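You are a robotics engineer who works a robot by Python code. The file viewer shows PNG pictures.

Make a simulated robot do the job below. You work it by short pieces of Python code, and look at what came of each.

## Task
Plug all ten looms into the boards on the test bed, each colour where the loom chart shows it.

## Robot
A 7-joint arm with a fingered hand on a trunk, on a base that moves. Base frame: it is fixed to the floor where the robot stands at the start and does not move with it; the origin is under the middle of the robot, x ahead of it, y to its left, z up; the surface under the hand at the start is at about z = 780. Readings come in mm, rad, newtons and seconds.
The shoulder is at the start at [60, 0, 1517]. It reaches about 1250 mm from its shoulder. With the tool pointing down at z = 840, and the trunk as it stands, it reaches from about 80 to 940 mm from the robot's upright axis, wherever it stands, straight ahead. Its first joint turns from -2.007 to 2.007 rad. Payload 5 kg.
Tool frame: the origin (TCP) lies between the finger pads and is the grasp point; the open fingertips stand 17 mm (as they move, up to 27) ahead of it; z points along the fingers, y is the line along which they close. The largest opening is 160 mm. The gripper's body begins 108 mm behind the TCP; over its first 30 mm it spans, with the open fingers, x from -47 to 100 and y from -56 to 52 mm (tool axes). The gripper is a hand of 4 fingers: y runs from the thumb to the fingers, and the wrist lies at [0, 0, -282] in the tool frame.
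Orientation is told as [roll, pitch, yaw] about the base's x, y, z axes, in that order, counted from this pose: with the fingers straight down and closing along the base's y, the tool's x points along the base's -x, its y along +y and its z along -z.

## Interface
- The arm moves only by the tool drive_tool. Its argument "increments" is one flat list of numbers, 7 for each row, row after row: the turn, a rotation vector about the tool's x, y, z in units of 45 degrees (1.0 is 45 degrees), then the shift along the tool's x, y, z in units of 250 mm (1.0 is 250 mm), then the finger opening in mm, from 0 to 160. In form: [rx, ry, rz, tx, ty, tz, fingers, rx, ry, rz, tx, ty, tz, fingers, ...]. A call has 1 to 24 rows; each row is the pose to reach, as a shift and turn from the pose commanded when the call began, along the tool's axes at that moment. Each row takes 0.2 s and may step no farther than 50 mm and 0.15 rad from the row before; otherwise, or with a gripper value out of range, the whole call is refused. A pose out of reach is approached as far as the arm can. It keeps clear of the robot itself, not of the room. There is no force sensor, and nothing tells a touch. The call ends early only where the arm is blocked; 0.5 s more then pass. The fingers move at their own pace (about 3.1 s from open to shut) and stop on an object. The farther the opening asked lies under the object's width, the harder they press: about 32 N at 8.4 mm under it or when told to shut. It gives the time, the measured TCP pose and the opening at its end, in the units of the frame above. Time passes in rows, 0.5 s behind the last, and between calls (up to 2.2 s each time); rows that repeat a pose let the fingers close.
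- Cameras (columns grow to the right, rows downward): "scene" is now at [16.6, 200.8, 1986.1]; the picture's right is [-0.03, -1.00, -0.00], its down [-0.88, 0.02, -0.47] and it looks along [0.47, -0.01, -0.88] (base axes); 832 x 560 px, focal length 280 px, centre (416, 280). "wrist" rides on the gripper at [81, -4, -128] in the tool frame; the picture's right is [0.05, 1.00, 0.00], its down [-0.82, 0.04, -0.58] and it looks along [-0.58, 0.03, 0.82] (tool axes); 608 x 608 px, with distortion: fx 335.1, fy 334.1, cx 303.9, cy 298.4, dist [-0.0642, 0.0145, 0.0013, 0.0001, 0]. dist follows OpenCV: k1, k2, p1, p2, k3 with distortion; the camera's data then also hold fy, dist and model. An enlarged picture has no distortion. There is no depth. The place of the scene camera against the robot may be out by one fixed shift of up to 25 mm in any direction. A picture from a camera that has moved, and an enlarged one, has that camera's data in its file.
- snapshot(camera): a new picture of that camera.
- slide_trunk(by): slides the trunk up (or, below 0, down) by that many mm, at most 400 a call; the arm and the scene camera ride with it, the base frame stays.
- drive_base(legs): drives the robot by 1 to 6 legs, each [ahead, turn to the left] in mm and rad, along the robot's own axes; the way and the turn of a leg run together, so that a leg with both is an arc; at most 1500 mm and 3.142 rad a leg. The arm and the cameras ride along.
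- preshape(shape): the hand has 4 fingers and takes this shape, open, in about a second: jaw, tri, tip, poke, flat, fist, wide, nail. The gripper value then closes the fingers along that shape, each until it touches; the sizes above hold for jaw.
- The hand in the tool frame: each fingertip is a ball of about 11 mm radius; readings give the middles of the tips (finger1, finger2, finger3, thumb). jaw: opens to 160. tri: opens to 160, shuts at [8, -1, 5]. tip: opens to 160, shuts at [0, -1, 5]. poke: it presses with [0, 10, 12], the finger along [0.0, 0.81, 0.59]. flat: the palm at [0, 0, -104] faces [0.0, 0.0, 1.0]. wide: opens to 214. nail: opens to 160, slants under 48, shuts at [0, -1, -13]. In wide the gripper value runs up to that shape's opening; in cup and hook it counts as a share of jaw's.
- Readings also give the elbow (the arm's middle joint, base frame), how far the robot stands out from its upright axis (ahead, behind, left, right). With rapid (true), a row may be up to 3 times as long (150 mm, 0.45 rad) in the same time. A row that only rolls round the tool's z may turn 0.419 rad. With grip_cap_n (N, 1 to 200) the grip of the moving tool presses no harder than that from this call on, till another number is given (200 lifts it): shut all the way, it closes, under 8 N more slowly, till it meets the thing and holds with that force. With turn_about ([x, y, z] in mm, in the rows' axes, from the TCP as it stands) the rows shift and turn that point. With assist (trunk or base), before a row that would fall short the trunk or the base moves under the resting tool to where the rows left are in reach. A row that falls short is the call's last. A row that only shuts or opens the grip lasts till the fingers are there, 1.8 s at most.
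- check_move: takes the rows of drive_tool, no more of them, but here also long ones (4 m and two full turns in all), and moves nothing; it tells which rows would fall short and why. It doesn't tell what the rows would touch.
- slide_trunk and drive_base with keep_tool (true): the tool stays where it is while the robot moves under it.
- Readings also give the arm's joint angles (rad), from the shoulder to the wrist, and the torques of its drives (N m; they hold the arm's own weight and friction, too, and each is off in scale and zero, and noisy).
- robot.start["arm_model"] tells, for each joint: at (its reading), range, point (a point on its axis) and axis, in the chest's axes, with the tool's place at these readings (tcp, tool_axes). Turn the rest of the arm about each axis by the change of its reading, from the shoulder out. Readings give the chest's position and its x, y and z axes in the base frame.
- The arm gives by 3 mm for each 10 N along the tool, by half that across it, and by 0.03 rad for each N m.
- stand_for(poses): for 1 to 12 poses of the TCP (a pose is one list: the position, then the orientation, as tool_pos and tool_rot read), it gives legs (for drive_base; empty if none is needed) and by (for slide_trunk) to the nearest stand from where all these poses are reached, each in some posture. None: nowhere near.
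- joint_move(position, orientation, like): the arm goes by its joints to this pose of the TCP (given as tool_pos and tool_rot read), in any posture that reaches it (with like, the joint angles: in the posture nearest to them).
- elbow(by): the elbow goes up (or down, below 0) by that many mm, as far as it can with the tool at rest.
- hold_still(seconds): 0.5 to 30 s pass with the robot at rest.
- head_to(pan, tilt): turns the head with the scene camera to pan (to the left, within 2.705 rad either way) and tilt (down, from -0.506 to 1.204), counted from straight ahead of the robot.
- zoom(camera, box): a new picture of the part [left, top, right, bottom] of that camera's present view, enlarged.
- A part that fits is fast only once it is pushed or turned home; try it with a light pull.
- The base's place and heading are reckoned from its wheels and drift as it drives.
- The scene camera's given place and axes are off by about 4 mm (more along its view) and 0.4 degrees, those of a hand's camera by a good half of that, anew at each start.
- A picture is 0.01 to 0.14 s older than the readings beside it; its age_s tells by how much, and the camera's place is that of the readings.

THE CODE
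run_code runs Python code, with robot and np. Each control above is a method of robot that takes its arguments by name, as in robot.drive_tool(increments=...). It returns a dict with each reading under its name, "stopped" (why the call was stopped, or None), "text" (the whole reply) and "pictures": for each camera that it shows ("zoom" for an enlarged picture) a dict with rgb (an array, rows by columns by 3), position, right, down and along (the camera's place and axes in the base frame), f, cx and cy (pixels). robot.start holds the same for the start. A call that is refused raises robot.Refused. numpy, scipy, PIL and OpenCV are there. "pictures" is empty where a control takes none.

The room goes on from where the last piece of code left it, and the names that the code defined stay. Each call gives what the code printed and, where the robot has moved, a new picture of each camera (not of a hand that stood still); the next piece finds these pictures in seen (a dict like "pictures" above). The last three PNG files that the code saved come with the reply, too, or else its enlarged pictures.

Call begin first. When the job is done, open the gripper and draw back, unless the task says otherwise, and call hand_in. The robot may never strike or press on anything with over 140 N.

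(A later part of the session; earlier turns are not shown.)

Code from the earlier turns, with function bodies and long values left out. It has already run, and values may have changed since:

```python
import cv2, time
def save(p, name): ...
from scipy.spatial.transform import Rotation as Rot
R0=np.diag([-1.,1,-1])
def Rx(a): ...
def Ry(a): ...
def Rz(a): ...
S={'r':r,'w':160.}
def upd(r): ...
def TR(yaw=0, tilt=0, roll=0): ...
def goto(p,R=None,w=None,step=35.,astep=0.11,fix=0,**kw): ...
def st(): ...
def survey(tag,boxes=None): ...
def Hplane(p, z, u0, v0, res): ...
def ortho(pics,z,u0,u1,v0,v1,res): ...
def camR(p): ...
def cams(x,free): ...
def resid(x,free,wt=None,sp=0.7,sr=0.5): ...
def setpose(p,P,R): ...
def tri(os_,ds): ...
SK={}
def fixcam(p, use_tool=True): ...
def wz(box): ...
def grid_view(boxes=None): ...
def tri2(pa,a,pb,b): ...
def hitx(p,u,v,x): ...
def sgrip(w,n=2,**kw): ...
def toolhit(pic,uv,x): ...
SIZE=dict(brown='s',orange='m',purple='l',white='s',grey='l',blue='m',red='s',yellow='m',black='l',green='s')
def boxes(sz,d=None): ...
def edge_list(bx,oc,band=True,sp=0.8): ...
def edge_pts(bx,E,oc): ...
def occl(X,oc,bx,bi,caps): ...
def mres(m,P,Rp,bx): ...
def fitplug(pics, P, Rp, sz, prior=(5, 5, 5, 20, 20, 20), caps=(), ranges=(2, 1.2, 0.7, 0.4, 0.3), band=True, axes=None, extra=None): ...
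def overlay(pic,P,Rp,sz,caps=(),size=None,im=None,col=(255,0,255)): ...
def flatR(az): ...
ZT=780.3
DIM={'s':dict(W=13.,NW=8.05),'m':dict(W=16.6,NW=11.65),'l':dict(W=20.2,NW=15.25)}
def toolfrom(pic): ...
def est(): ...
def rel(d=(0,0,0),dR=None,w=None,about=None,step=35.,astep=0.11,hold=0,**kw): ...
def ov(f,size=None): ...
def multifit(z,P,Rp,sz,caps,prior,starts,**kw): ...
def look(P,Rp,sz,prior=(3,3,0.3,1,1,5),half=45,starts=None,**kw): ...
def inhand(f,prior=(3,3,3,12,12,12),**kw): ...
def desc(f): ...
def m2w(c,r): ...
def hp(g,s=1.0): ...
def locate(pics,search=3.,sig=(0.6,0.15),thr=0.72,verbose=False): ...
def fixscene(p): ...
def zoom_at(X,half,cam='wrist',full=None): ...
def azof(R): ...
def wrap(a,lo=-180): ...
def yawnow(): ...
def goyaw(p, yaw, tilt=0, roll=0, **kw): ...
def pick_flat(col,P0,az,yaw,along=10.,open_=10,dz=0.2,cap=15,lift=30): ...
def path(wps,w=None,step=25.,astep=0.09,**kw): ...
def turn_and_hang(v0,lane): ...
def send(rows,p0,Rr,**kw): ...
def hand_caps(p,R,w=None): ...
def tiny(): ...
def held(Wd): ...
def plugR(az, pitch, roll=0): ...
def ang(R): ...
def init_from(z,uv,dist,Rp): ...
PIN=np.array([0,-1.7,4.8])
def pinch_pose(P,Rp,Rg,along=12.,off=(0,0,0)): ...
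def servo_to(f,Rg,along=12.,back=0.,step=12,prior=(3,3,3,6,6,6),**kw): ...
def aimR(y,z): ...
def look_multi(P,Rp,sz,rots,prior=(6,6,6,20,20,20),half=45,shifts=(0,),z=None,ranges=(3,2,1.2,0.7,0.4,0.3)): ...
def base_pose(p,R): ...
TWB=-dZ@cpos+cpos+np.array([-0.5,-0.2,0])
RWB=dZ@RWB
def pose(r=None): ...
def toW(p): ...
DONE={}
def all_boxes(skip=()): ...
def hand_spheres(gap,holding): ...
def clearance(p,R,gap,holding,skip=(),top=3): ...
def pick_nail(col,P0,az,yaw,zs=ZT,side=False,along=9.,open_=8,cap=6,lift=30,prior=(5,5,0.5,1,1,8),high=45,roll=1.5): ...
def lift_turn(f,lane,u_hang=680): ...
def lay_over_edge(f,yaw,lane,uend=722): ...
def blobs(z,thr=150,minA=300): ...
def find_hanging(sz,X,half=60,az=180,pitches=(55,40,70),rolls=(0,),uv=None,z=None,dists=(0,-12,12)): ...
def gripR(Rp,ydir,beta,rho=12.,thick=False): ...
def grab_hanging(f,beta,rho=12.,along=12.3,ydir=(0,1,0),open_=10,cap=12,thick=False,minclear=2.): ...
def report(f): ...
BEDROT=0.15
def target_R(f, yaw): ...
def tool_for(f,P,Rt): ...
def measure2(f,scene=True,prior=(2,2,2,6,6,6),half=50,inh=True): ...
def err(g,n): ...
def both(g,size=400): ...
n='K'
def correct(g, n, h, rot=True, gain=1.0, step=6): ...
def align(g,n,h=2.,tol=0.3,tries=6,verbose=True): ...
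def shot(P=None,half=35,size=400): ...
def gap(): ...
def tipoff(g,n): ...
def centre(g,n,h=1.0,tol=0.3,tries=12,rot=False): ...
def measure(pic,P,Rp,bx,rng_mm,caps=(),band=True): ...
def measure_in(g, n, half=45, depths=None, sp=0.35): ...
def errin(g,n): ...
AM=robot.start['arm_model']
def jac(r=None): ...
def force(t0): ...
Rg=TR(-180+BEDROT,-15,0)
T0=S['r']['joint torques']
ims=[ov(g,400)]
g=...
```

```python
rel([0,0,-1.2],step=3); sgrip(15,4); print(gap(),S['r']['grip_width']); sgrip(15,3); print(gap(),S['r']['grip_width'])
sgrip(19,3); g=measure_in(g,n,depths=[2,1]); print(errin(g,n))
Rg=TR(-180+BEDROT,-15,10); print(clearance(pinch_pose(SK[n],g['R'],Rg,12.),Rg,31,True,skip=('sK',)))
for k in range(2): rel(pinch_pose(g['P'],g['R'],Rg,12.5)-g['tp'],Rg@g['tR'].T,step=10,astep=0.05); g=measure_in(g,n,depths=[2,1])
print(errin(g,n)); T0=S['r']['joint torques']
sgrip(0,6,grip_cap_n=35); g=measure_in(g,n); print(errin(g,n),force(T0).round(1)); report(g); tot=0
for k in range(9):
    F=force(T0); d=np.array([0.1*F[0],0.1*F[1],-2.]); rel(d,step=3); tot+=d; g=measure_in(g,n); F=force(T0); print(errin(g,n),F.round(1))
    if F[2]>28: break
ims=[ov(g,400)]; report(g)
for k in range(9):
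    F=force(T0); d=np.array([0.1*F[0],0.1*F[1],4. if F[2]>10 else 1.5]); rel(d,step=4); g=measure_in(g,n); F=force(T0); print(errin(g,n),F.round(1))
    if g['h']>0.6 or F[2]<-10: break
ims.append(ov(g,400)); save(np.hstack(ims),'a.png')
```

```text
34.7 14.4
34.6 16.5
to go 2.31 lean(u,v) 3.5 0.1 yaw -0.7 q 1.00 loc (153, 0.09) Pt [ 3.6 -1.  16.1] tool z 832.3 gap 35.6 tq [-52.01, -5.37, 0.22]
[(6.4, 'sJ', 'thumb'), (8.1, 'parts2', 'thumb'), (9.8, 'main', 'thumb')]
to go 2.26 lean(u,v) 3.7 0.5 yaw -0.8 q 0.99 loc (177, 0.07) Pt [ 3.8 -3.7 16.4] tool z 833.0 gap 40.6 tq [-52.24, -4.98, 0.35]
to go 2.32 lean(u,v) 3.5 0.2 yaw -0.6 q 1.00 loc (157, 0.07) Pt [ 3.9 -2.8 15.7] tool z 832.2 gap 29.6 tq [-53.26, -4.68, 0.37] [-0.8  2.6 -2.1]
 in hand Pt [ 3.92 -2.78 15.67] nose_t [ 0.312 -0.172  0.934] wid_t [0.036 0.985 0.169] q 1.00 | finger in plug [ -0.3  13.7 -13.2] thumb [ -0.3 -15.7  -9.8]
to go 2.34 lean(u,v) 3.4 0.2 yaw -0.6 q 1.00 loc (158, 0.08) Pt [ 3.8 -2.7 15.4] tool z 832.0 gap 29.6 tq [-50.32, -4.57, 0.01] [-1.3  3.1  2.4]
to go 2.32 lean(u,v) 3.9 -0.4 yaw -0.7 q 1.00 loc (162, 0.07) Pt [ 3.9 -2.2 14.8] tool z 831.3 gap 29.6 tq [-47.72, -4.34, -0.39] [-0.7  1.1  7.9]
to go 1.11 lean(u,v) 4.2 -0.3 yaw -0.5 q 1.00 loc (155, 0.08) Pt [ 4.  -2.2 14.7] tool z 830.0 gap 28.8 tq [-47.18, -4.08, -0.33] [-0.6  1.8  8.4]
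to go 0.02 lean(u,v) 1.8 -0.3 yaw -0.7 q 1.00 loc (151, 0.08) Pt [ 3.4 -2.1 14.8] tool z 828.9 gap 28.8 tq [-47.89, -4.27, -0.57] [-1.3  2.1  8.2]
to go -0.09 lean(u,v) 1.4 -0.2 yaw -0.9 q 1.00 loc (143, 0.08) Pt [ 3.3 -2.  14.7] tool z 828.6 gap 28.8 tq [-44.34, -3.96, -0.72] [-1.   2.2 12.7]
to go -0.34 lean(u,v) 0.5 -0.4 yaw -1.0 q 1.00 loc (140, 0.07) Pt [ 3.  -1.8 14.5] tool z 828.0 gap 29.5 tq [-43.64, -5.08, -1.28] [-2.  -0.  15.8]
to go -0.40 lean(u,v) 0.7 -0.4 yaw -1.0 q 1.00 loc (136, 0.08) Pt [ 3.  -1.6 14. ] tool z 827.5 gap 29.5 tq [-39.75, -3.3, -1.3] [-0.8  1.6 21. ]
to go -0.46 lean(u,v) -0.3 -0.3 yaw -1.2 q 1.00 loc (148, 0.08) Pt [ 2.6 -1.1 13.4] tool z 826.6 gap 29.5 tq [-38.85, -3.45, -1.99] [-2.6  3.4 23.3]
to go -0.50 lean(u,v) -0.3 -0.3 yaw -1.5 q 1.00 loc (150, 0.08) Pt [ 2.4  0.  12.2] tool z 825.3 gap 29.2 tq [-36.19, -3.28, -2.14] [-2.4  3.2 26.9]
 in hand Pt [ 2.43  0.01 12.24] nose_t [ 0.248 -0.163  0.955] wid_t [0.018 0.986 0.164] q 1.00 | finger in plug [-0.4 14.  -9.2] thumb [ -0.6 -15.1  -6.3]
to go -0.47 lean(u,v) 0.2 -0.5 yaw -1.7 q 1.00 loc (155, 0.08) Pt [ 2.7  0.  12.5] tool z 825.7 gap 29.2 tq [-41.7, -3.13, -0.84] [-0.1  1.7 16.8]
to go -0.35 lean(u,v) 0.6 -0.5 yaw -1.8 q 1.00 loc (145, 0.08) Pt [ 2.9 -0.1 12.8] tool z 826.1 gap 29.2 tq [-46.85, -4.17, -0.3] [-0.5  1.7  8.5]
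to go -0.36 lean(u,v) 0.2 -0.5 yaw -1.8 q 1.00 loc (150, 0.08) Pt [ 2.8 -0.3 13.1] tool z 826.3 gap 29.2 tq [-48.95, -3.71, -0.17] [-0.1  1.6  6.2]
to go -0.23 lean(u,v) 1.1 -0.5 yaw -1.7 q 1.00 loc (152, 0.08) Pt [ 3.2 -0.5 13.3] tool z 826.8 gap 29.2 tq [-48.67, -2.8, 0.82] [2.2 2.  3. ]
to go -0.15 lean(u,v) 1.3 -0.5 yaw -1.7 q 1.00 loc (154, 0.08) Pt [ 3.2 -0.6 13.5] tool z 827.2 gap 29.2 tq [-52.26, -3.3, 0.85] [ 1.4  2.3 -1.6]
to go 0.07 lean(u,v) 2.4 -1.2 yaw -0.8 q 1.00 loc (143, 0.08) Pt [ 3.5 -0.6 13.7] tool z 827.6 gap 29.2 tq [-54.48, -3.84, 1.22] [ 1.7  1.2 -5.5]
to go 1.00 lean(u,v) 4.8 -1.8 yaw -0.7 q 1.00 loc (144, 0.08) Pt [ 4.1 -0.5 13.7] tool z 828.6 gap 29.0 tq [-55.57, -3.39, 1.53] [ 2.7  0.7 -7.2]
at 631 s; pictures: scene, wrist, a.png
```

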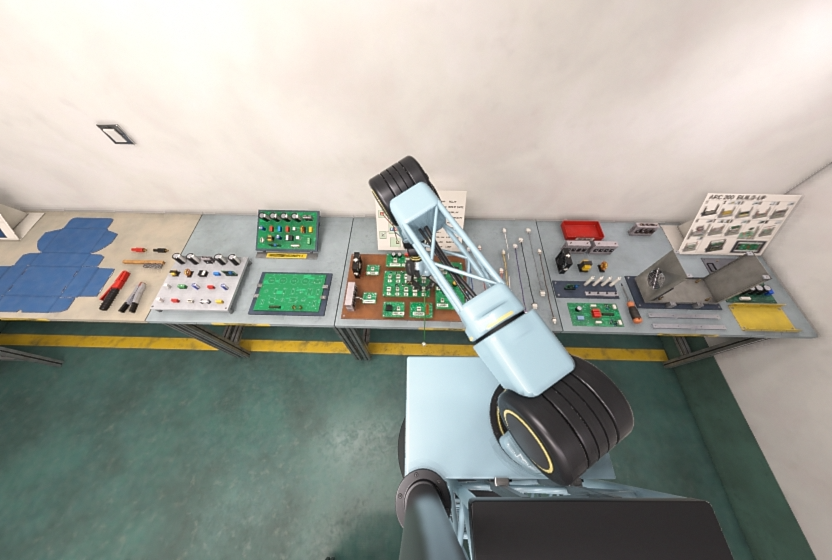

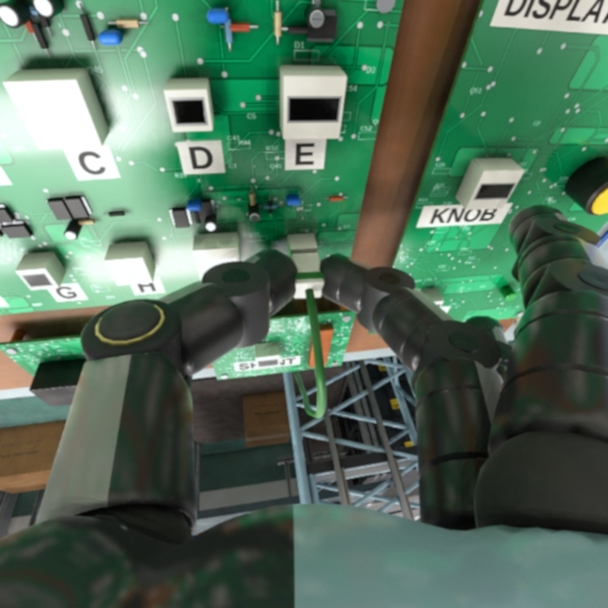

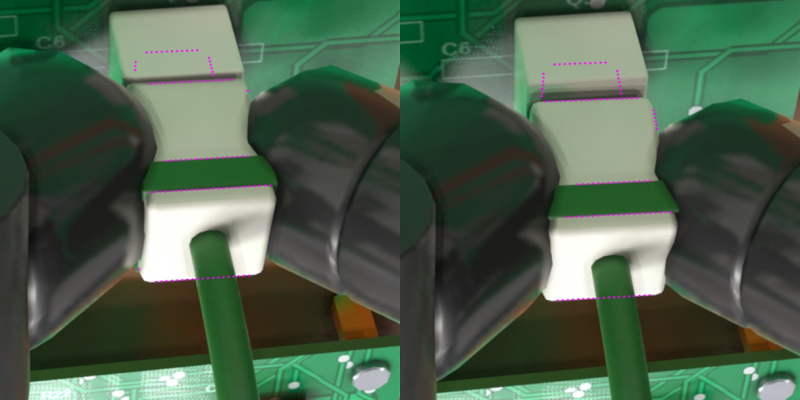

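```python
def push_home(g,n,T0,fmin=14.,fmax=27.,steps=16,verbose=True):
    for k in range(steps):
        F=force(T0); d=np.array([0.12*F[0],0.12*F[1],-2.2 if F[2]<12 else -1.5]); rel(d,step=3); g=measure_in(g,n); F=force(T0)
        if verbose: print('   h %.2f lean %.1f %.1f q %.2f Pt %s gap %.1f F %s'%(g['h'],np.degrees(g['R'][0,2]),np.degrees(g['R'][1,2]),g['q'],g['Pt'].round(1),gap(),F.round(1)))
        if g['h']<-0.15 and F[2]>fmin: return g,True
        if F[2]>fmax or g['q']<0.55 or np.degrees(np.arccos(-g['R'][2,2]))>11: return g,False
    return g,False
def let_go(g,n,T0,extra=4.,back=32):
    for k in range(4):
        F=force(T0)
        if F[2]<6.5: break
        rel([0.15*F[0],0.15*F[1],min(4,0.28*(F[2]-3))],step=4)
    Wd=g.get('Wd') or DIM[g['sz']]['W']; sgrip(Wd+extra,5)
    if gap()<Wd+22: sgrip(Wd+extra+3.2,4)
    g=measure_in(g,n,depths=[0,1]); ft=np.array(S['r']['fingertips']); ymid=0.5*(ft[1,1]+ft[3,1])+1.0
    yb=(g['Pt']-g['Rt'][:,2]*11)[1]; R=pose()[1]; print('   open gap',gap(),'off-centre %.1f'%(yb-ymid),'h %.2f'%g['h'])
    up=-R[:,2]; up=up-np.array([0,1.,0])*up[1]*(abs(R[1,1])>0.7); up/=np.linalg.norm(up)
    rel(R[:,1]*np.clip(yb-ymid,-2,2)+up*1.5,step=3); rel(up*back,step=8)
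    g=measure_in(g,n,depths=[0,1]); print('  ',n,'final: h %.2f lean %.1f %.1f q %.2f'%(g['h'],np.degrees(g['R'][0,2]),np.degrees(g['R'][1,2]),g['q'])); DONE[n]=g['h']; return g
g['Wd']=13
g,ok=push_home(g,n,T0); print(ok)
g=let_go(g,n,T0); a=ov(g,400)
sgrip(45,2); rel([70,0,110],step=20); goto([700,200,1080],TR(-180,0))
save(np.hstack([a,cv2.resize(zoom_at([520,400,820],45,'scene')['rgb'],(594,400))]),'a.png')
```

```text
h 1.01 lean 3.7 -2.1 q 1.00 Pt [ 3.7 -0.2 13.6] gap 29.0 F [ 0.2 -0.1 -2.9]
   h 0.98 lean 3.0 -2.0 q 1.00 Pt [ 3.5 -0.2 13.5] gap 29.5 F [-0.4  0.1  2.1]
   h 0.79 lean 1.7 -2.4 q 1.00 Pt [ 3.1  0.2 13.3] gap 29.5 F [-1.2 -0.4  7.7]
   h -0.06 lean 0.8 -2.1 q 1.00 Pt [ 2.9  0.3 13.1] gap 29.5 F [-0.5 -1.1 10. ]
   h -0.20 lean 0.6 -1.8 q 1.00 Pt [ 2.8  0.3 12.9] gap 29.5 F [-0.8  0.3 14.1]
True
   open gap 36.2 off-centre -0.7 h -0.29
   K final: h -0.40 lean 2.1 0.4 q 0.95
at 645 s; pictures: scene, wrist, a.png
```

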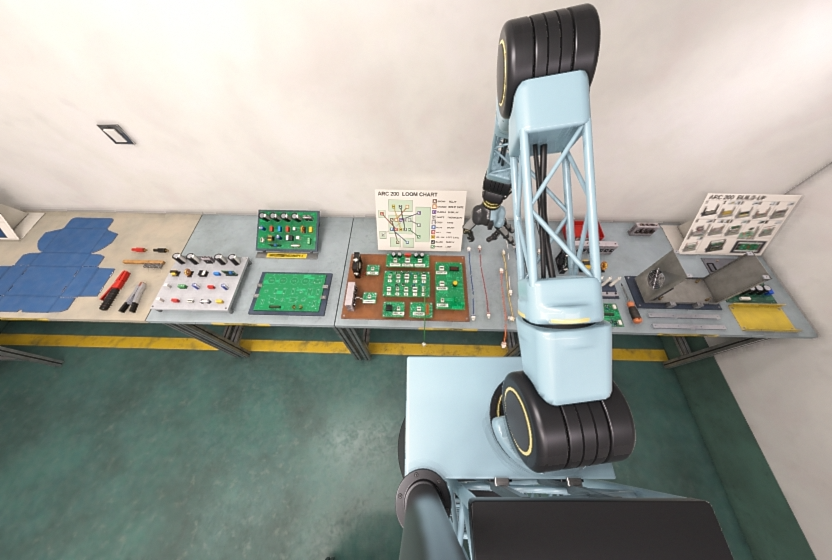

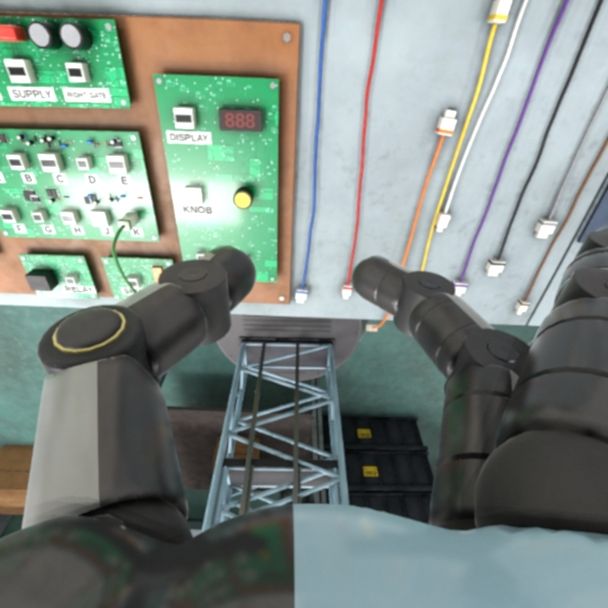

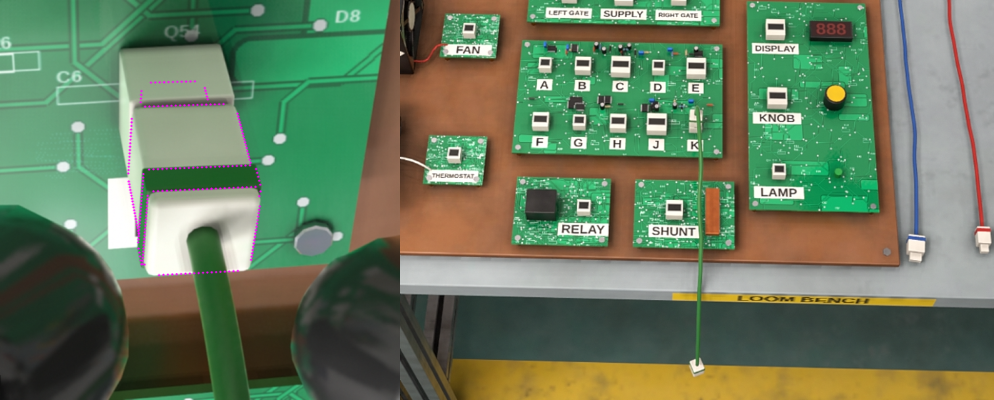

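```python
def hang_loom(col,P0,az,yaw,lane,side=False,open_=8,uend=722,**kw):
    f=pick_nail(col,P0,az,yaw,side=side,open_=open_,**kw)
    f,yaw=lift_turn(f,lane); lay_over_edge(f,yaw,lane,uend)
    upd(robot.preshape(shape='tip'))
    goyaw([430,lane,900],0,w=32); goto([385,lane,800],TR(0,0),w=32)
    return find_hanging(SIZE[col],[380,lane,718])
f=hang_loom('black',[551,-91],180,0,104); save(ov(f,400),'a.png')
```

```text
found [551.3 -91.9 786.8] -179.5 0.91
 at grip Pt [ 9.21 -1.32 -6.25] nose_t [1.    0.002 0.016] wid_t [-0.002  0.999  0.033] q 0.98
Traceback (most recent call last):
  File "code75", line 8, in <module>
    f=hang_loom('black',[551,-91],180,0,104); save(ov(f,400),'a.png')
  File "code75", line 3, in hang_loom
    f=pick_nail(col,P0,az,yaw,side=side,open_=open_,**kw)
  File "code52", line 54, in pick_nail
    if f['Pt'][2]>-1.85-H/2+1.4: save(ov(f),'a.png'); raise RuntimeError('too shallow')
                                                      ^^^^^^^^^^^^^^^^^^^^^^^^^^^^^^^^^
RuntimeError: too shallow
at 659 s; pictures: scene, wrist, a.png
```

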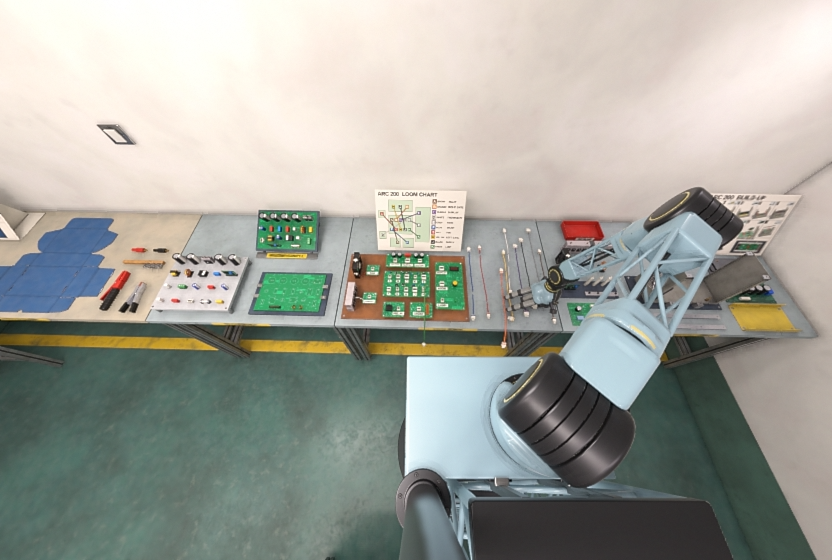

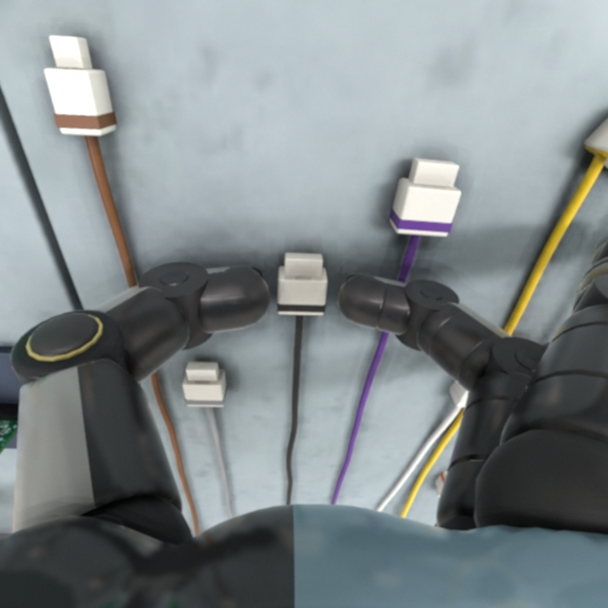

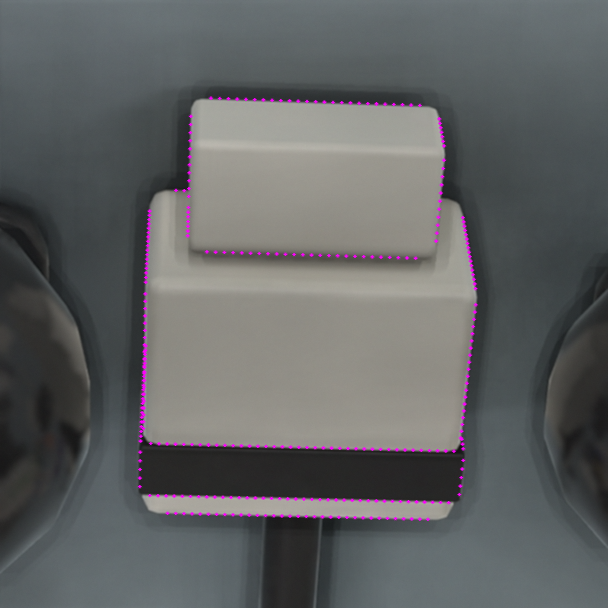

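```python
print(RWB@S['r']['elbow'],S['r']['joint angles'])
def finish_pick(f,Wd,H,cap=6,lift=30,T0=None):
    sz=f['sz']; T0=T0 or S['r']['joint torques']
    for k in range(4):
        e=f['Pt'][2]+1.85+H/2
        if e<0.45 or force(T0)[2]>5: break
        rel([0,0,-min(1.2,e)]); f=look(f['P'],f['R'],sz,prior=(3,3,0.8,1,1,4))
    print(' at grip',desc(f),force(T0).round(1))
    if f['Pt'][2]>-1.85-H/2+1.4: save(ov(f),'a.png'); raise RuntimeError('too shallow')
    r=sgrip(0,3,grip_cap_n=cap); rel([0,0,lift],step=10)
    f['Pt'][1]=-1.6; f=inhand(f); print(' held %.1f'%gap(),desc(f)); f['Wd']=Wd; return f
def pick_nail(col,P0,az,yaw,zs=ZT,side=False,along=9.,open_=8,cap=6,lift=30,prior=(5,5,0.5,1,1,8),high=45,roll=1.2):
    sz=SIZE[col]; Wd,H=(12.,DIM[sz]['W']) if side else (DIM[sz]['W'],12.05)
    P0=np.array([P0[0],P0[1],zs+H/2]); Rp=flatR(az)@Rz(90 if side else 0); c=P0-Rp[:,2]*along
    if S['r']['shape']!='nail': upd(robot.preshape(shape='nail'))
    S['w']=Wd+open_
    goyaw([c[0],c[1],zs+125],yaw); goto([c[0],c[1],zs+high],TR(yaw)); sgrip(Wd+open_,3)
    f=look(P0,Rp,sz,prior=prior); print(' found',f['P'].round(1),round(azof(f['R']),1),round(f['q'],2))
    if f['q']<0.75: save(ov(f),'a.png'); raise RuntimeError('poor fit')
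    for dz in (8.,1.0):
        Rg=TR(yaw+wrap(azof(f['R'])-az),0,roll); c=f['P']-f['R'][:,2]*along
        tgt=np.r_[c[:2],f['P'][2]-H/2-1.85+dz]-Rg@np.array([0,-1.3,0])-np.r_[(Rg@[0,0,-10])[:2],0]
        rel(tgt-f['tp'],Rg@f['tR'].T,step=12)
        if dz>5: T0=S['r']['joint torques']
        f=look(f['P'],f['R'],sz,prior=(3,3,0.8,1,1,4))
    return finish_pick(f,Wd,H,cap,lift,T0)
def hang_rest(f,lane,uend=722):
    sz=f['sz']; f,yaw=lift_turn(f,lane); lay_over_edge(f,yaw,lane,uend)
    upd(robot.preshape(shape='tip'))
    goyaw([430,lane,900],0,w=32); goto([385,lane,800],TR(0,0),w=32)
    return find_hanging(sz,[380,lane,718])
f=look(np.array([551.3,-91.9,786.4]),flatR(180.5),'l',prior=(3,3,0.8,1,1,4))
f=finish_pick(f,20.2,12.05); f=hang_rest(f,104); save(ov(f,400),'a.png'); st(); print(RWB@S['r']['elbow'])
```

```text
[ 416.69  -124.135 1499.4  ] [0.803, 1.454, 0.264, 1.59, -1.096, 0.269, -1.241]
 at grip Pt [ 8.92 -0.29 -7.43] nose_t [1.    0.001 0.017] wid_t [-0.002  1.     0.028] q 0.98 [-0.8 -1.4  6.4]
 held 40.0 Pt [ 9.21 -2.21 -7.59] nose_t [ 1.    -0.002  0.006] wid_t [0.002 1.    0.006] q 0.98
 turned -180 Pt [ 9.4  -2.21 -7.9 ] nose_t [ 0.999  0.    -0.036] wid_t [-0.     1.     0.003] q 0.97
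 hanging [379.8 109.6 706.7] nose [-0.51  0.01 -0.86] pitch 59.1 az 178.7 | wid [ 0.02  1.   -0.  ] 0.98
t 706.6 p [383.2 105.5 800.5] z [-0.003  0.005 -1.   ] y [0.001 1.    0.005] w 32.6 q [-0.243, 1.543, -0.461, 2.157, -0.766, -0.707, -0.686] trunk 152.0
[ 539.361  336.838 1453.5  ]
at 707 s; pictures: scene, wrist, a.png
```

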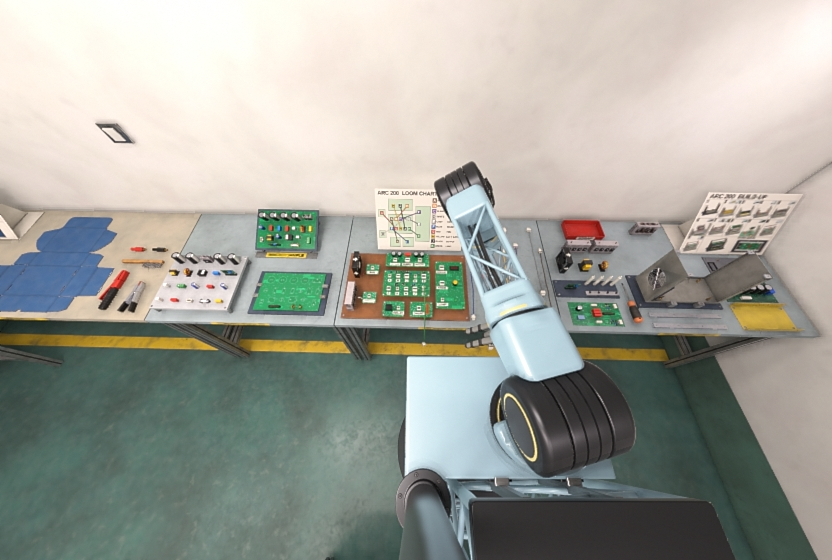

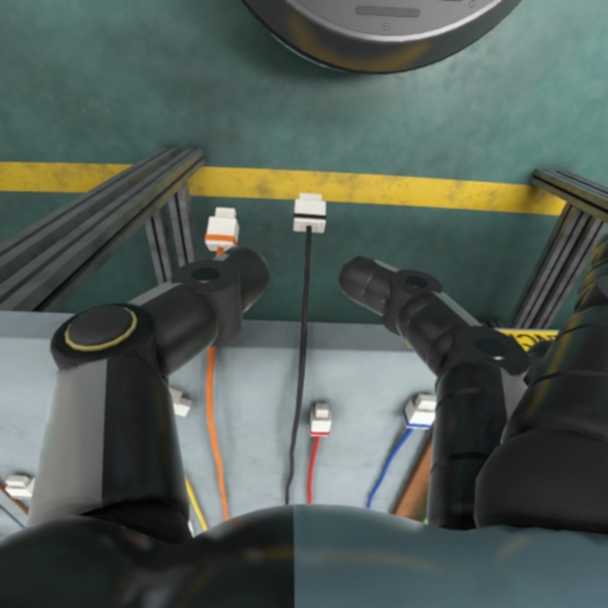

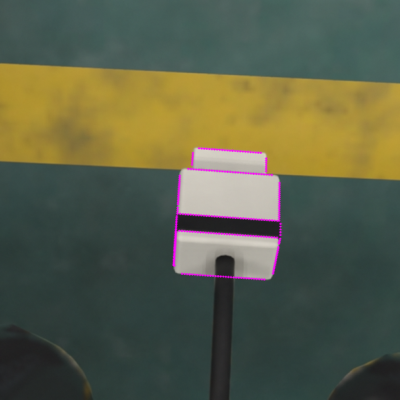

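```python
def carry_main(f,n,side=36):
    Wd=f['Wd']; p,R=pose(); v0=p[1]
    path([(p+[-12,10,0],None),([375,v0+5,820],None),([470,v0+5,950],TR(0,15)),([600,v0+5,1120],None),([620,v0+5,1210],None)],step=20); held(Wd)
    goto([600,150,1210],TR(-90,0),astep=0.1); held(Wd)
    f=inhand(f); f['Wd']=Wd; report(f)
    Rt,Rp=target_R(f,-180); Rlean=Ry(-15)@Rt; X=SK[n]
    print(' clear',clearance(tool_for(f,X-[0,0,0.3],Rt),Rt,gap(),True,skip=('s'+n,),top=4))
    goto([570,300,1200],TR(-140,-5),astep=0.1); goto([560,X[1]+side,1150],Rlean,astep=0.1); held(Wd)
    goto([565,X[1]+side,895],Rlean,step=18)
    goto(tool_for(f,X+[6,side,42],Rt),Rt,step=14,astep=0.06)
    goto(tool_for(f,X+[3,4,30],Rt),Rt,step=10,fix=1); held(Wd)
    g=measure2(f,False); print(err(g,n)); correct(g,n,10); g=measure2(g,True); print(err(g,n)); report(g); return g
f=grab_hanging(f,28,rho=16,along=13.3,cap=35)
n='J'; g=carry_main(f,n); save(both(g),'a.png')
```

```text
clear [(-5.3, 'bench', 'outer-30'), (14.8, 'beam', 'outer-30')]
Traceback (most recent call last):
  File "code77", line 14, in <module>
    f=grab_hanging(f,28,rho=16,along=13.3,cap=35)
  File "code56", line 5, in grab_hanging
    if c[0][0]<minclear: raise RuntimeError('no room')
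                         ^^^^^^^^^^^^^^^^^^^^^^^^^^^^^
RuntimeError: no room
at 707 s; pictures: none, as the robot has not moved
```

```python
for rho in (12,14,16):
    for beta in (28,32,36,40):
        Rg=gripR(f['R'],[0,1,0],beta,rho); p=pinch_pose(f['P'],f['R'],Rg,13.3)
        Ri=TR(-180,-beta,rho-4); pi_=SK['J']+[0,0,12]-Ri@PIN
        print(rho,beta,clearance(p,Rg,52,False,top=1),clearance(p,Rg,38,True,top=1),'|',clearance(pi_,Ri,38,True,skip=('sJ',)))
```

```text
12 28 [(-1.3, 'bench', 'outer-30')] [(2.8, 'bench', 'outer-30')] | [(-4.3, 'pK', 'finger'), (5.3, 'sH', 'thumb'), (7.5, 'parts2', 'thumb')]
12 32 [(-0.0, 'bench', 'outer-30')] [(4.5, 'bench', 'outer-30')] | [(-4.6, 'pK', 'finger'), (5.1, 'sH', 'thumb'), (7.4, 'parts2', 'thumb')]
12 36 [(1.4, 'bench', 'outer-30')] [(5.6, 'bench', 'outer-30')] | [(-4.8, 'pK', 'finger'), (5.0, 'sH', 'thumb'), (7.4, 'parts2', 'thumb')]
12 40 [(3.0, 'bench', 'outer-30')] [(6.6, 'bench', 'outer-30')] | [(-5.2, 'pK', 'finger'), (4.8, 'sH', 'thumb'), (6.6, 'rightb', 'outer+30')]
14 28 [(-3.3, 'bench', 'outer-30')] [(1.6, 'bench', 'outer-30')] | [(-3.2, 'pK', 'finger'), (4.6, 'sH', 'thumb'), (7.0, 'parts2', 'thumb')]
14 32 [(-2.0, 'bench', 'outer-30')] [(2.9, 'bench', 'outer-30')] | [(-3.5, 'pK', 'finger'), (4.5, 'sH', 'thumb'), (7.0, 'parts2', 'thumb')]
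14 36 [(-0.6, 'bench', 'outer-30')] [(4.0, 'bench', 'outer-30')] | [(-3.8, 'pK', 'finger'), (4.3, 'sH', 'thumb'), (6.9, 'parts2', 'thumb')]
14 40 [(1.0, 'bench', 'outer-30')] [(4.6, 'bench', 'outer-30')] | [(-4.1, 'pK', 'finger'), (4.1, 'sH', 'thumb'), (6.7, 'parts2', 'thumb')]
16 28 [(-5.3, 'bench', 'outer-30')] [(0.3, 'bench', 'outer-30')] | [(-2.1, 'pK', 'finger'), (4.0, 'sH', 'thumb'), (6.6, 'parts2', 'thumb')]
16 32 [(-4.0, 'bench', 'outer-30')] [(1.3, 'bench', 'outer-30')] | [(-2.4, 'pK', 'finger'), (3.8, 'sH', 'thumb'), (6.6, 'parts2', 'thumb')]
16 36 [(-2.6, 'bench', 'outer-30')] [(2.0, 'bench', 'outer-30')] | [(-2.7, 'pK', 'finger'), (3.7, 'sH', 'thumb'), (6.5, 'parts2', 'thumb')]
16 40 [(-1.0, 'bench', 'outer-30')] [(2.6, 'bench', 'outer-30')] | [(-3.0, 'pK', 'finger'), (3.5, 'sH', 'thumb'), (6.1, 'parts2', 'thumb')]
at 707 s; pictures: none, as the robot has not moved
```

```python
TAU=[0.]
def gripR(Rp,ydir,beta,rho=12.,thick=False):
    w=Rp[:,0] if thick else Rp[:,1]; w=w*np.sign(w@np.array(ydir,float)); a=Rp[:,2]
    return np.stack([np.cross(w,a),w,a],1)@Rz(-TAU[0])@Rx(-rho)@Ry(-beta)
def choose_grip(f,rho,along,betas=(26,28,31,34,38),taus=(0,3,6,8),need=3.,ydir=(0,1,0)):
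    Wd=DIM[f['sz']]['W']
    for beta in betas:
        for tau in taus:
            TAU[0]=tau; Rg=gripR(f['R'],ydir,beta,rho); p=pinch_pose(f['P'],f['R'],Rg,along)
            c=min(clearance(p,Rg,Wd+32,False,top=1)[0][0],clearance(p,Rg,Wd+17,True,top=1)[0][0])
            if c>=need: print(' beta',beta,'tau',tau,'clear',c); return beta
    raise RuntimeError('no grip found')
beta=choose_grip(f,15,13.3)
f=grab_hanging(f,beta,rho=15,along=13.3,cap=35)
n='J'; g=carry_main(f,n); save(both(g),'a.png')
```

```text
beta 26 tau 6 clear 4.2
 clear [(4.2, 'bench', 'outer-30'), (25.9, 'beam', 'outer-30')]
 before Pt [ 5.83 -5.52 15.69] nose_t [ 0.423 -0.26   0.868] wid_t [0.021 0.961 0.277] q 0.98
 in hand Pt [ 4.48 -3.22 16.03] nose_t [ 0.409 -0.126  0.904] wid_t [0.    0.99  0.138] q 1.00 | finger in plug [  1.1  17.3 -13.5] thumb [ -0.2 -18.9 -10.6]
 in hand Pt [ 4.67 -2.81 15.92] nose_t [ 0.426 -0.145  0.893] wid_t [0.003 0.987 0.16 ] q 1.00 | finger in plug [  1.3  16.6 -13.7] thumb [ -0.2 -18.2 -10.3]
 clear [(-2.6, 'pK', 'finger'), (5.6, 'sH', 'thumb'), (7.9, 'parts2', 'thumb'), (9.7, 'main', 'thumb')]
Traceback (most recent call last):
  File "code79", line 16, in <module>
    n='J'; g=carry_main(f,n); save(both(g),'a.png')
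             ~~~~~~~~~~^^^^^
  File "code77", line 9, in carry_main
    goto([570,300,1200],TR(-140,-5),astep=0.1); goto([560,X[1]+side,1150],Rlean,astep=0.1); held(Wd)
                                                ~~~~^^^^^^^^^^^^^^^^^^^^^^^^^^^^^^^^^^^^^^
  File "code6", line 49, in goto
    r=send(rows_to(p0,Rr,p,R,w,step,astep),p0,Rr,**kw)
  File "code35", line 9, in send
    if np.linalg.norm(p-ch[-1][0])>S.get('tol',14): raise RuntimeError('fell short: at %s for %s; %s'%(p.round(0),ch[-1][0].round(0),r['text'][:200]))
                                                    ^^^^^^^^^^^^^^^^^^^^^^^^^^^^^^^^^^^^^^^^^^^^^^^^^^^^^^^^^^^^^^^^^^^^^^^^^^^^^^^^^^^^^^^^^^^^^^^^^^
RuntimeError: fell short: at [ 571.  295. 1198.] for [ 560.  490. 1150.]; time: 729.9
tool_pos: [616.1, 194.8, 1198.4]
tool_rot: [-0.005, -0.085, -2.572]
grip_width: 17.9
shape: tip
fingertips: [[29.8, 98.0, 3.3], [0.3, 17.2, 5.8], [-30.3, 94.8, 3.8], [-0.2, -19.3, 3.4]]
jo
at 730 s; pictures: scene, wrist, 1264_zoom.png, 1268_zoom.png, 1274_zoom.png
```

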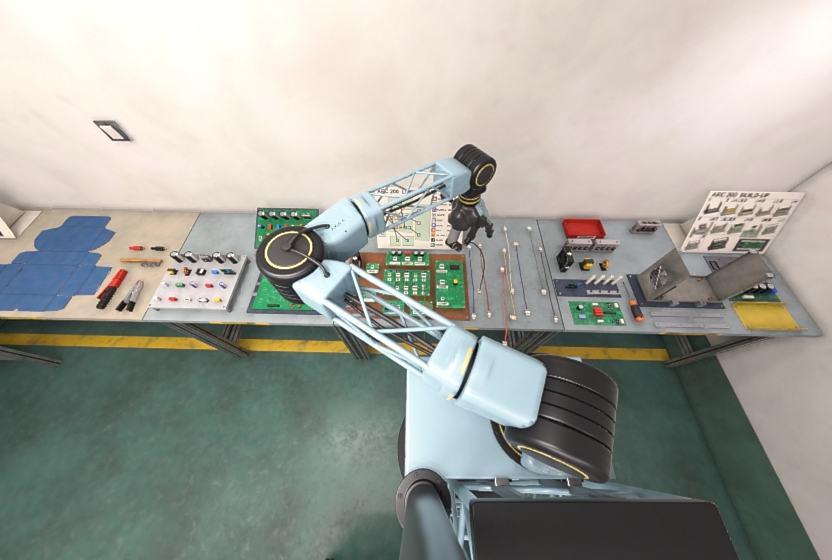

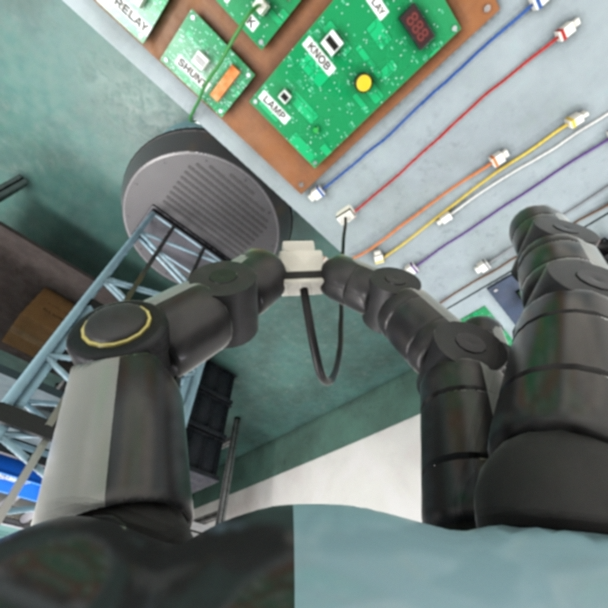

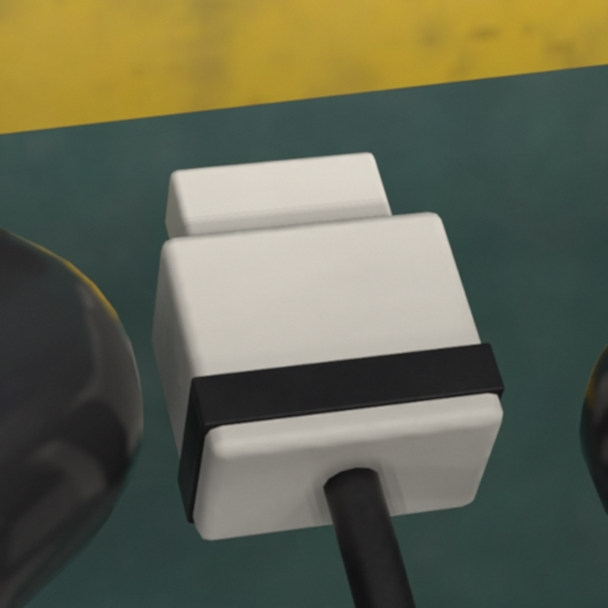

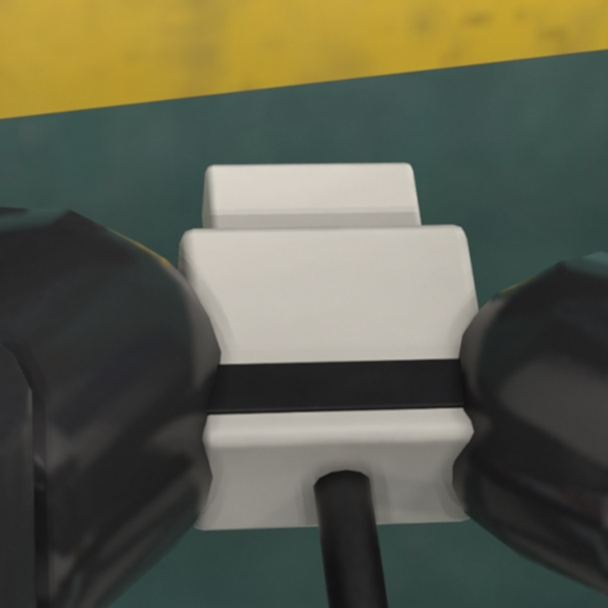

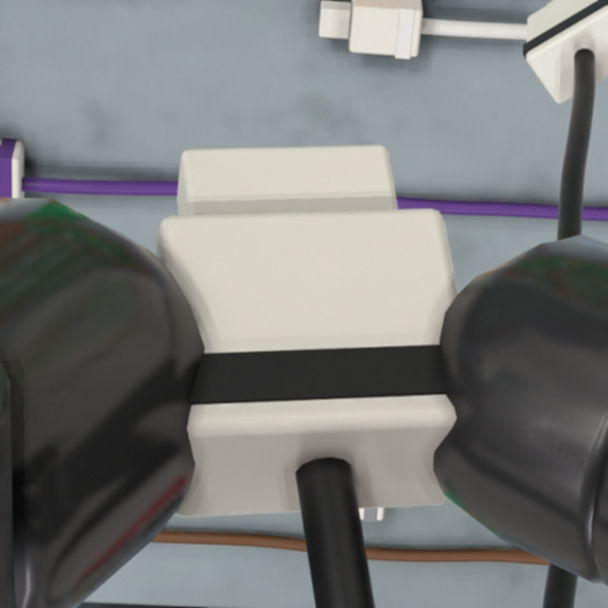

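```python
print(S['r']['text'][200:900])
r=upd(robot.elbow(by=400)); st(); print(RWB@r['elbow']); print(r['text'][-300:]); tiny()
```

```text
int angles: [-1.14, 1.531, -1.569, 2.117, -1.689, -1.543, 3.025]
joint torques: [1.63, -39.9, -18.71, -0.5, 0.13, -0.24, -0.03]
elbow: [396.6, 600.3, 1488.3]
out of reach, approached as far as the arm can: row 1 (row 1: joint 7 at its end (1 is at the shoulder); short by 11.0 mm and 0.035 rad)
joints allow a turn about the tool's z of: [0.0, -5.934]
trunk travel left (down, up): [-823.0, 167.0]
robot x, y, heading: [27.6, 217.0, -0.145]
stands out: [685.0, 310.0, 517.0, 350.0]
chest position: [30.8, 216.5, 1468.8]
chest axes: [[0.9896, -0.1435, -0.0002], [0.1435, 0.9896, -0.0001], [0.0002, 0.0001, 1.0]]
head pan, tilt: [0.0, 1.049]
t 732.8 p [ 571.4  295.5 1198.4] z [-0.066 -0.053 -0.996] y [ 0.673 -0.74  -0.005] w 17.9 q [-1.138, 1.531, -1.569, 2.117, -1.689, -1.543, 3.023] trunk 167.0
[ 292.861  659.297 1490.2  ]
m can: row 1
trunk travel left (down, up): [-823.0, 167.0]
robot x, y, heading: [27.6, 217.0, -0.145]
stands out: [685.0, 310.0, 517.0, 350.0]
chest position: [30.7, 216.7, 1468.8]
chest axes: [[0.9896, -0.1435, -0.0001], [0.1435, 0.9896, -0.0003], [0.0001, 0.0002, 1.0]]
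head pan, tilt: [0.0, 1.049]
at 733 s; pictures: scene, wrist, t.png
```

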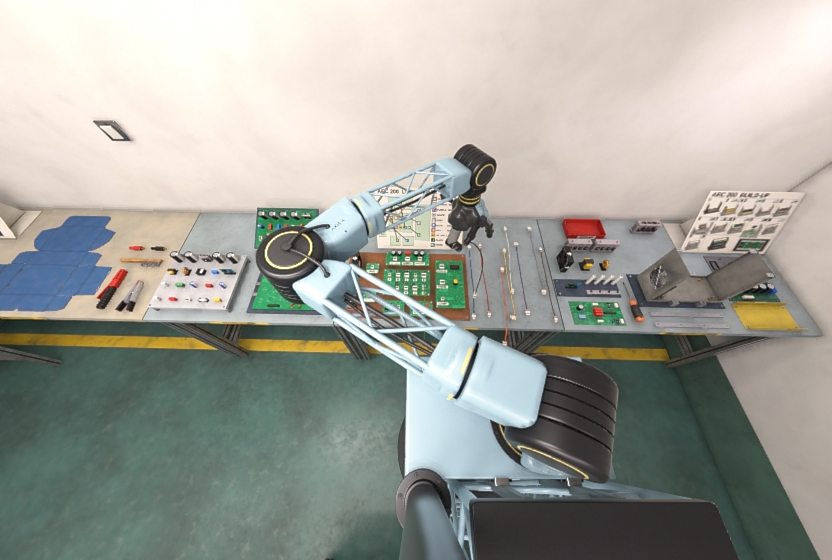

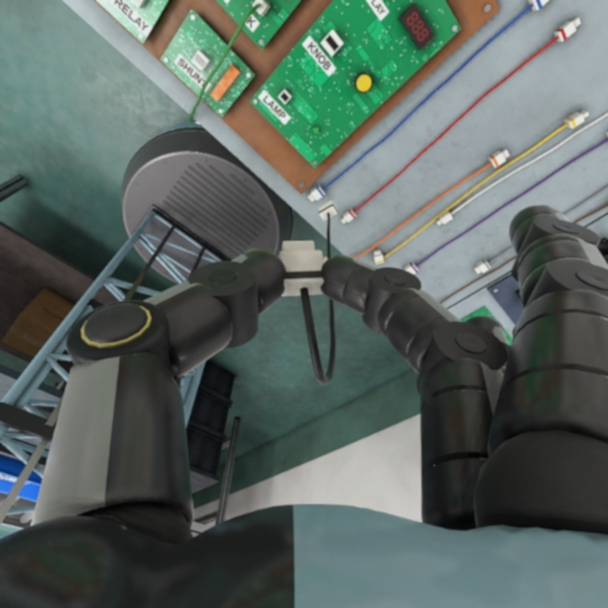

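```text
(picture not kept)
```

```python
goto([600,200,1210],TR(-50,0),astep=0.1); st()
r=upd(robot.elbow(by=400)); st(); print(RWB@r['elbow']); held(20.2); tiny()
```

```text
t 737.3 p [ 597.9  202.8 1211.4] z [-0.    -0.004 -1.   ] y [ 0.765  0.644 -0.003] w 17.9 q [-0.939, 1.503, -1.585, 2.114, -1.635, -1.545, 1.295] trunk 167.0
t 741.7 p [ 598.   200.9 1210.8] z [-0.001 -0.006 -1.   ] y [ 0.767  0.642 -0.004] w 17.9 q [-0.394, 0.6, -0.548, 2.112, -2.574, -0.576, 1.904] trunk 167.0
[ 348.486  325.295 1859.4  ]
at 742 s; pictures: scene, wrist, t.png
```

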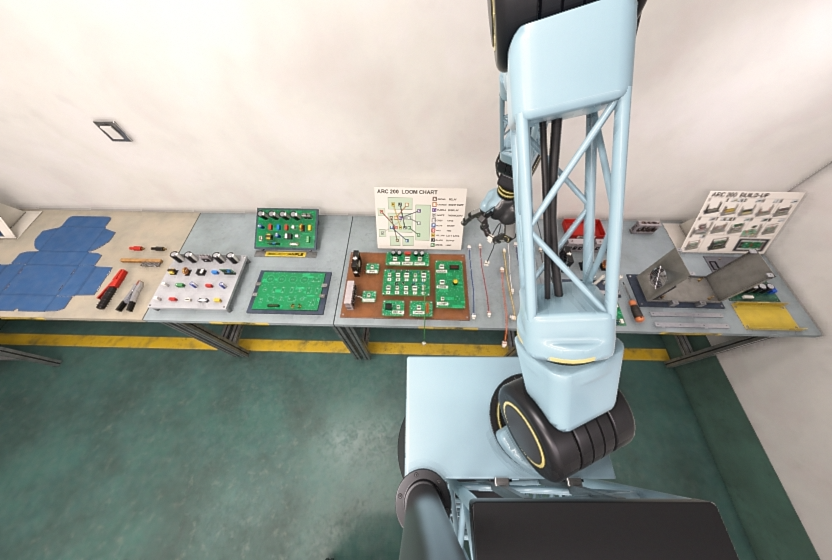

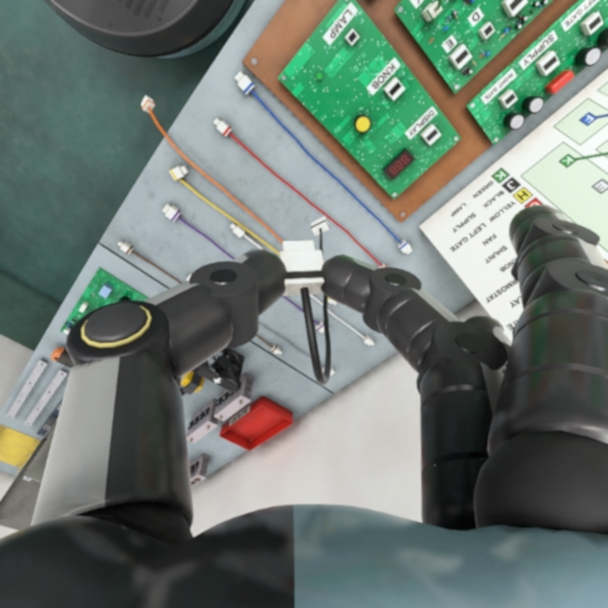

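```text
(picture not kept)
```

```python
def base_pose(p,R):
    Rb=RWB.T@R@R0.T; return [float(x) for x in RWB.T@(np.array(p,float)-TWB)],[float(x) for x in Rot.from_matrix(Rb).as_euler('xyz')]
def unflip(force_=False):
    q=S['r']['joint angles']
    if abs(q[4])<1.35 and not force_: return
    p,R=pose(); w=p-R[:,2]*282; d=w-(RWB@np.array(S['r']['elbow'])+TWB); d/=np.linalg.norm(d)
    dR=Rot.align_vectors([d],[R[:,2]])[0].as_matrix(); rel([0,0,0],dR,about=[0,0,-282],astep=0.07)
    q=list(S['r']['joint angles']); p1,R1=pose(); like=q[:4]+[0.,0.,float(np.clip(q[6]+q[4],-2.9,2.9))]
    pos,ori=base_pose(p1+[0,0,0],Rot.from_rotvec(np.cross([0,0,1.],d)/np.linalg.norm(np.cross([0,0,1.],d))*0.08).as_matrix()@R1)
    upd(robot.joint_move(position=pos,orientation=ori,like=like)); print(' unflip',q,'->',S['r']['joint angles'])
    goto(p,R,astep=0.07)
unflip(); st(); held(20.2); tiny()
```

```text
Traceback (most recent call last):
  File "code82", line 13, in <module>
    unflip(); st(); held(20.2); tiny()
    ~~~~~~^^
  File "code82", line 11, in unflip
    upd(robot.joint_move(position=pos,orientation=ori,like=like)); print(' unflip',q,'->',S['r']['joint angles'])
        ~~~~~~~~~~~~~~~~^^^^^^^^^^^^^^^^^^^^^^^^^^^^^^^^^^^^^^^^
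Refused: it found no way there; nothing moved
at 745 s; pictures: scene, wrist
```

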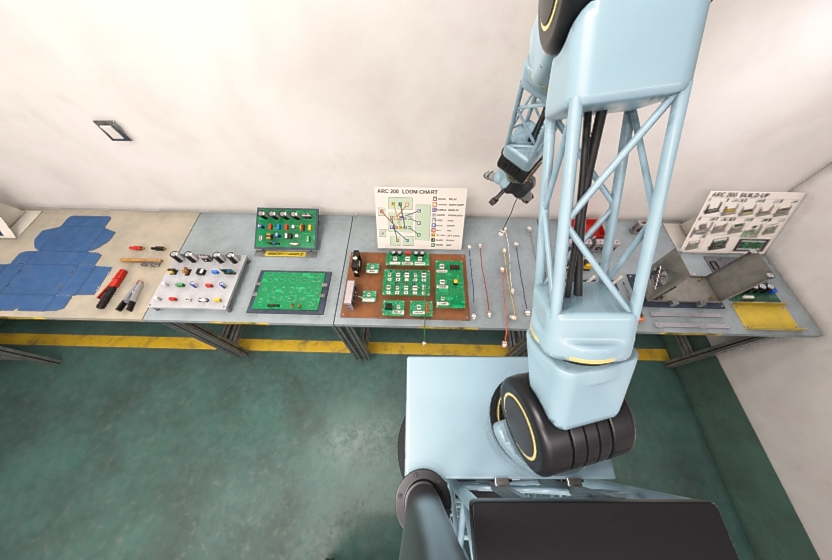

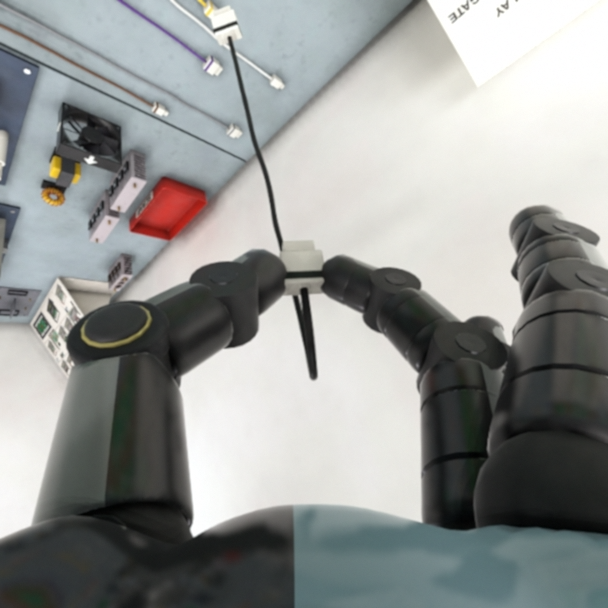

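```python
st()
def fk(q,r=None):
    r=r or S['r']; dq=np.array(q)-np.array(AM['at']); pts=np.array(AM['point'],float); axs=np.array(AM['axis'],float); tcp=np.array(AM['tcp'],float); Rt=np.array(AM['tool_axes']).T
    for i in range(7):
        Ri=Rot.from_rotvec(axs[i]/np.linalg.norm(axs[i])*dq[i]).as_matrix()
        pts[i+1:]=(pts[i+1:]-pts[i])@Ri.T+pts[i]; axs[i+1:]=axs[i+1:]@Ri.T; tcp=Ri@(tcp-pts[i])+pts[i]; Rt=Ri@Rt
    Rc=RWB@np.array(r['chest axes']).T; U,_,Vt=np.linalg.svd(Rc@Rt)
    return Rc@tcp+RWB@np.array(r['chest position'])+TWB,U@Vt
def jpath(qs,n_=8):
    q0=np.array(S['r']['joint angles']); pm,Rm=fk(q0); p0,Rr=pose(); rows=[]; qa=q0
    for qb in qs:
        qb=np.array(qb,float); m=int(max(2,np.abs(qb-qa).max()/0.12))
        for t in np.arange(1,m+1)/m:
            p,R=fk(qa+(qb-qa)*t); rows.append((p+p0-pm,R@Rm.T@Rr,S['w']))
        qa=qb
    return send(rows,p0,Rr)
print(fk(S['r']['joint angles'])[0],pose()[0])
q=list(S['r']['joint angles']); s6=-0.25 if q[5]<0.02 else 0.25
jpath([q[:5]+[s6,q[6]],q[:4]+[0.,s6,q[6]+q[4]]]); st(); held(20.2); tiny()
```

```text
t 745.1 p [ 753.   125.7 1268.4] z [ 0.549 -0.266 -0.792] y [0.692 0.676 0.253] w 17.9 q [-0.225, 0.557, -0.344, 2.112, -2.393, 0.136, 1.684] trunk 167.0
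[ 753.752  125.695 1268.837] [ 753.029  125.739 1268.4  ]
t 752.4 p [ 666.1  149.1 1224.2] z [ 0.238 -0.183 -0.954] y [0.763 0.642 0.068] w 18.1 q [-0.611, 0.709, -0.831, 2.114, -2.197, -0.394, 1.595] trunk 167.0
at 752 s; pictures: scene, wrist, t.png
```

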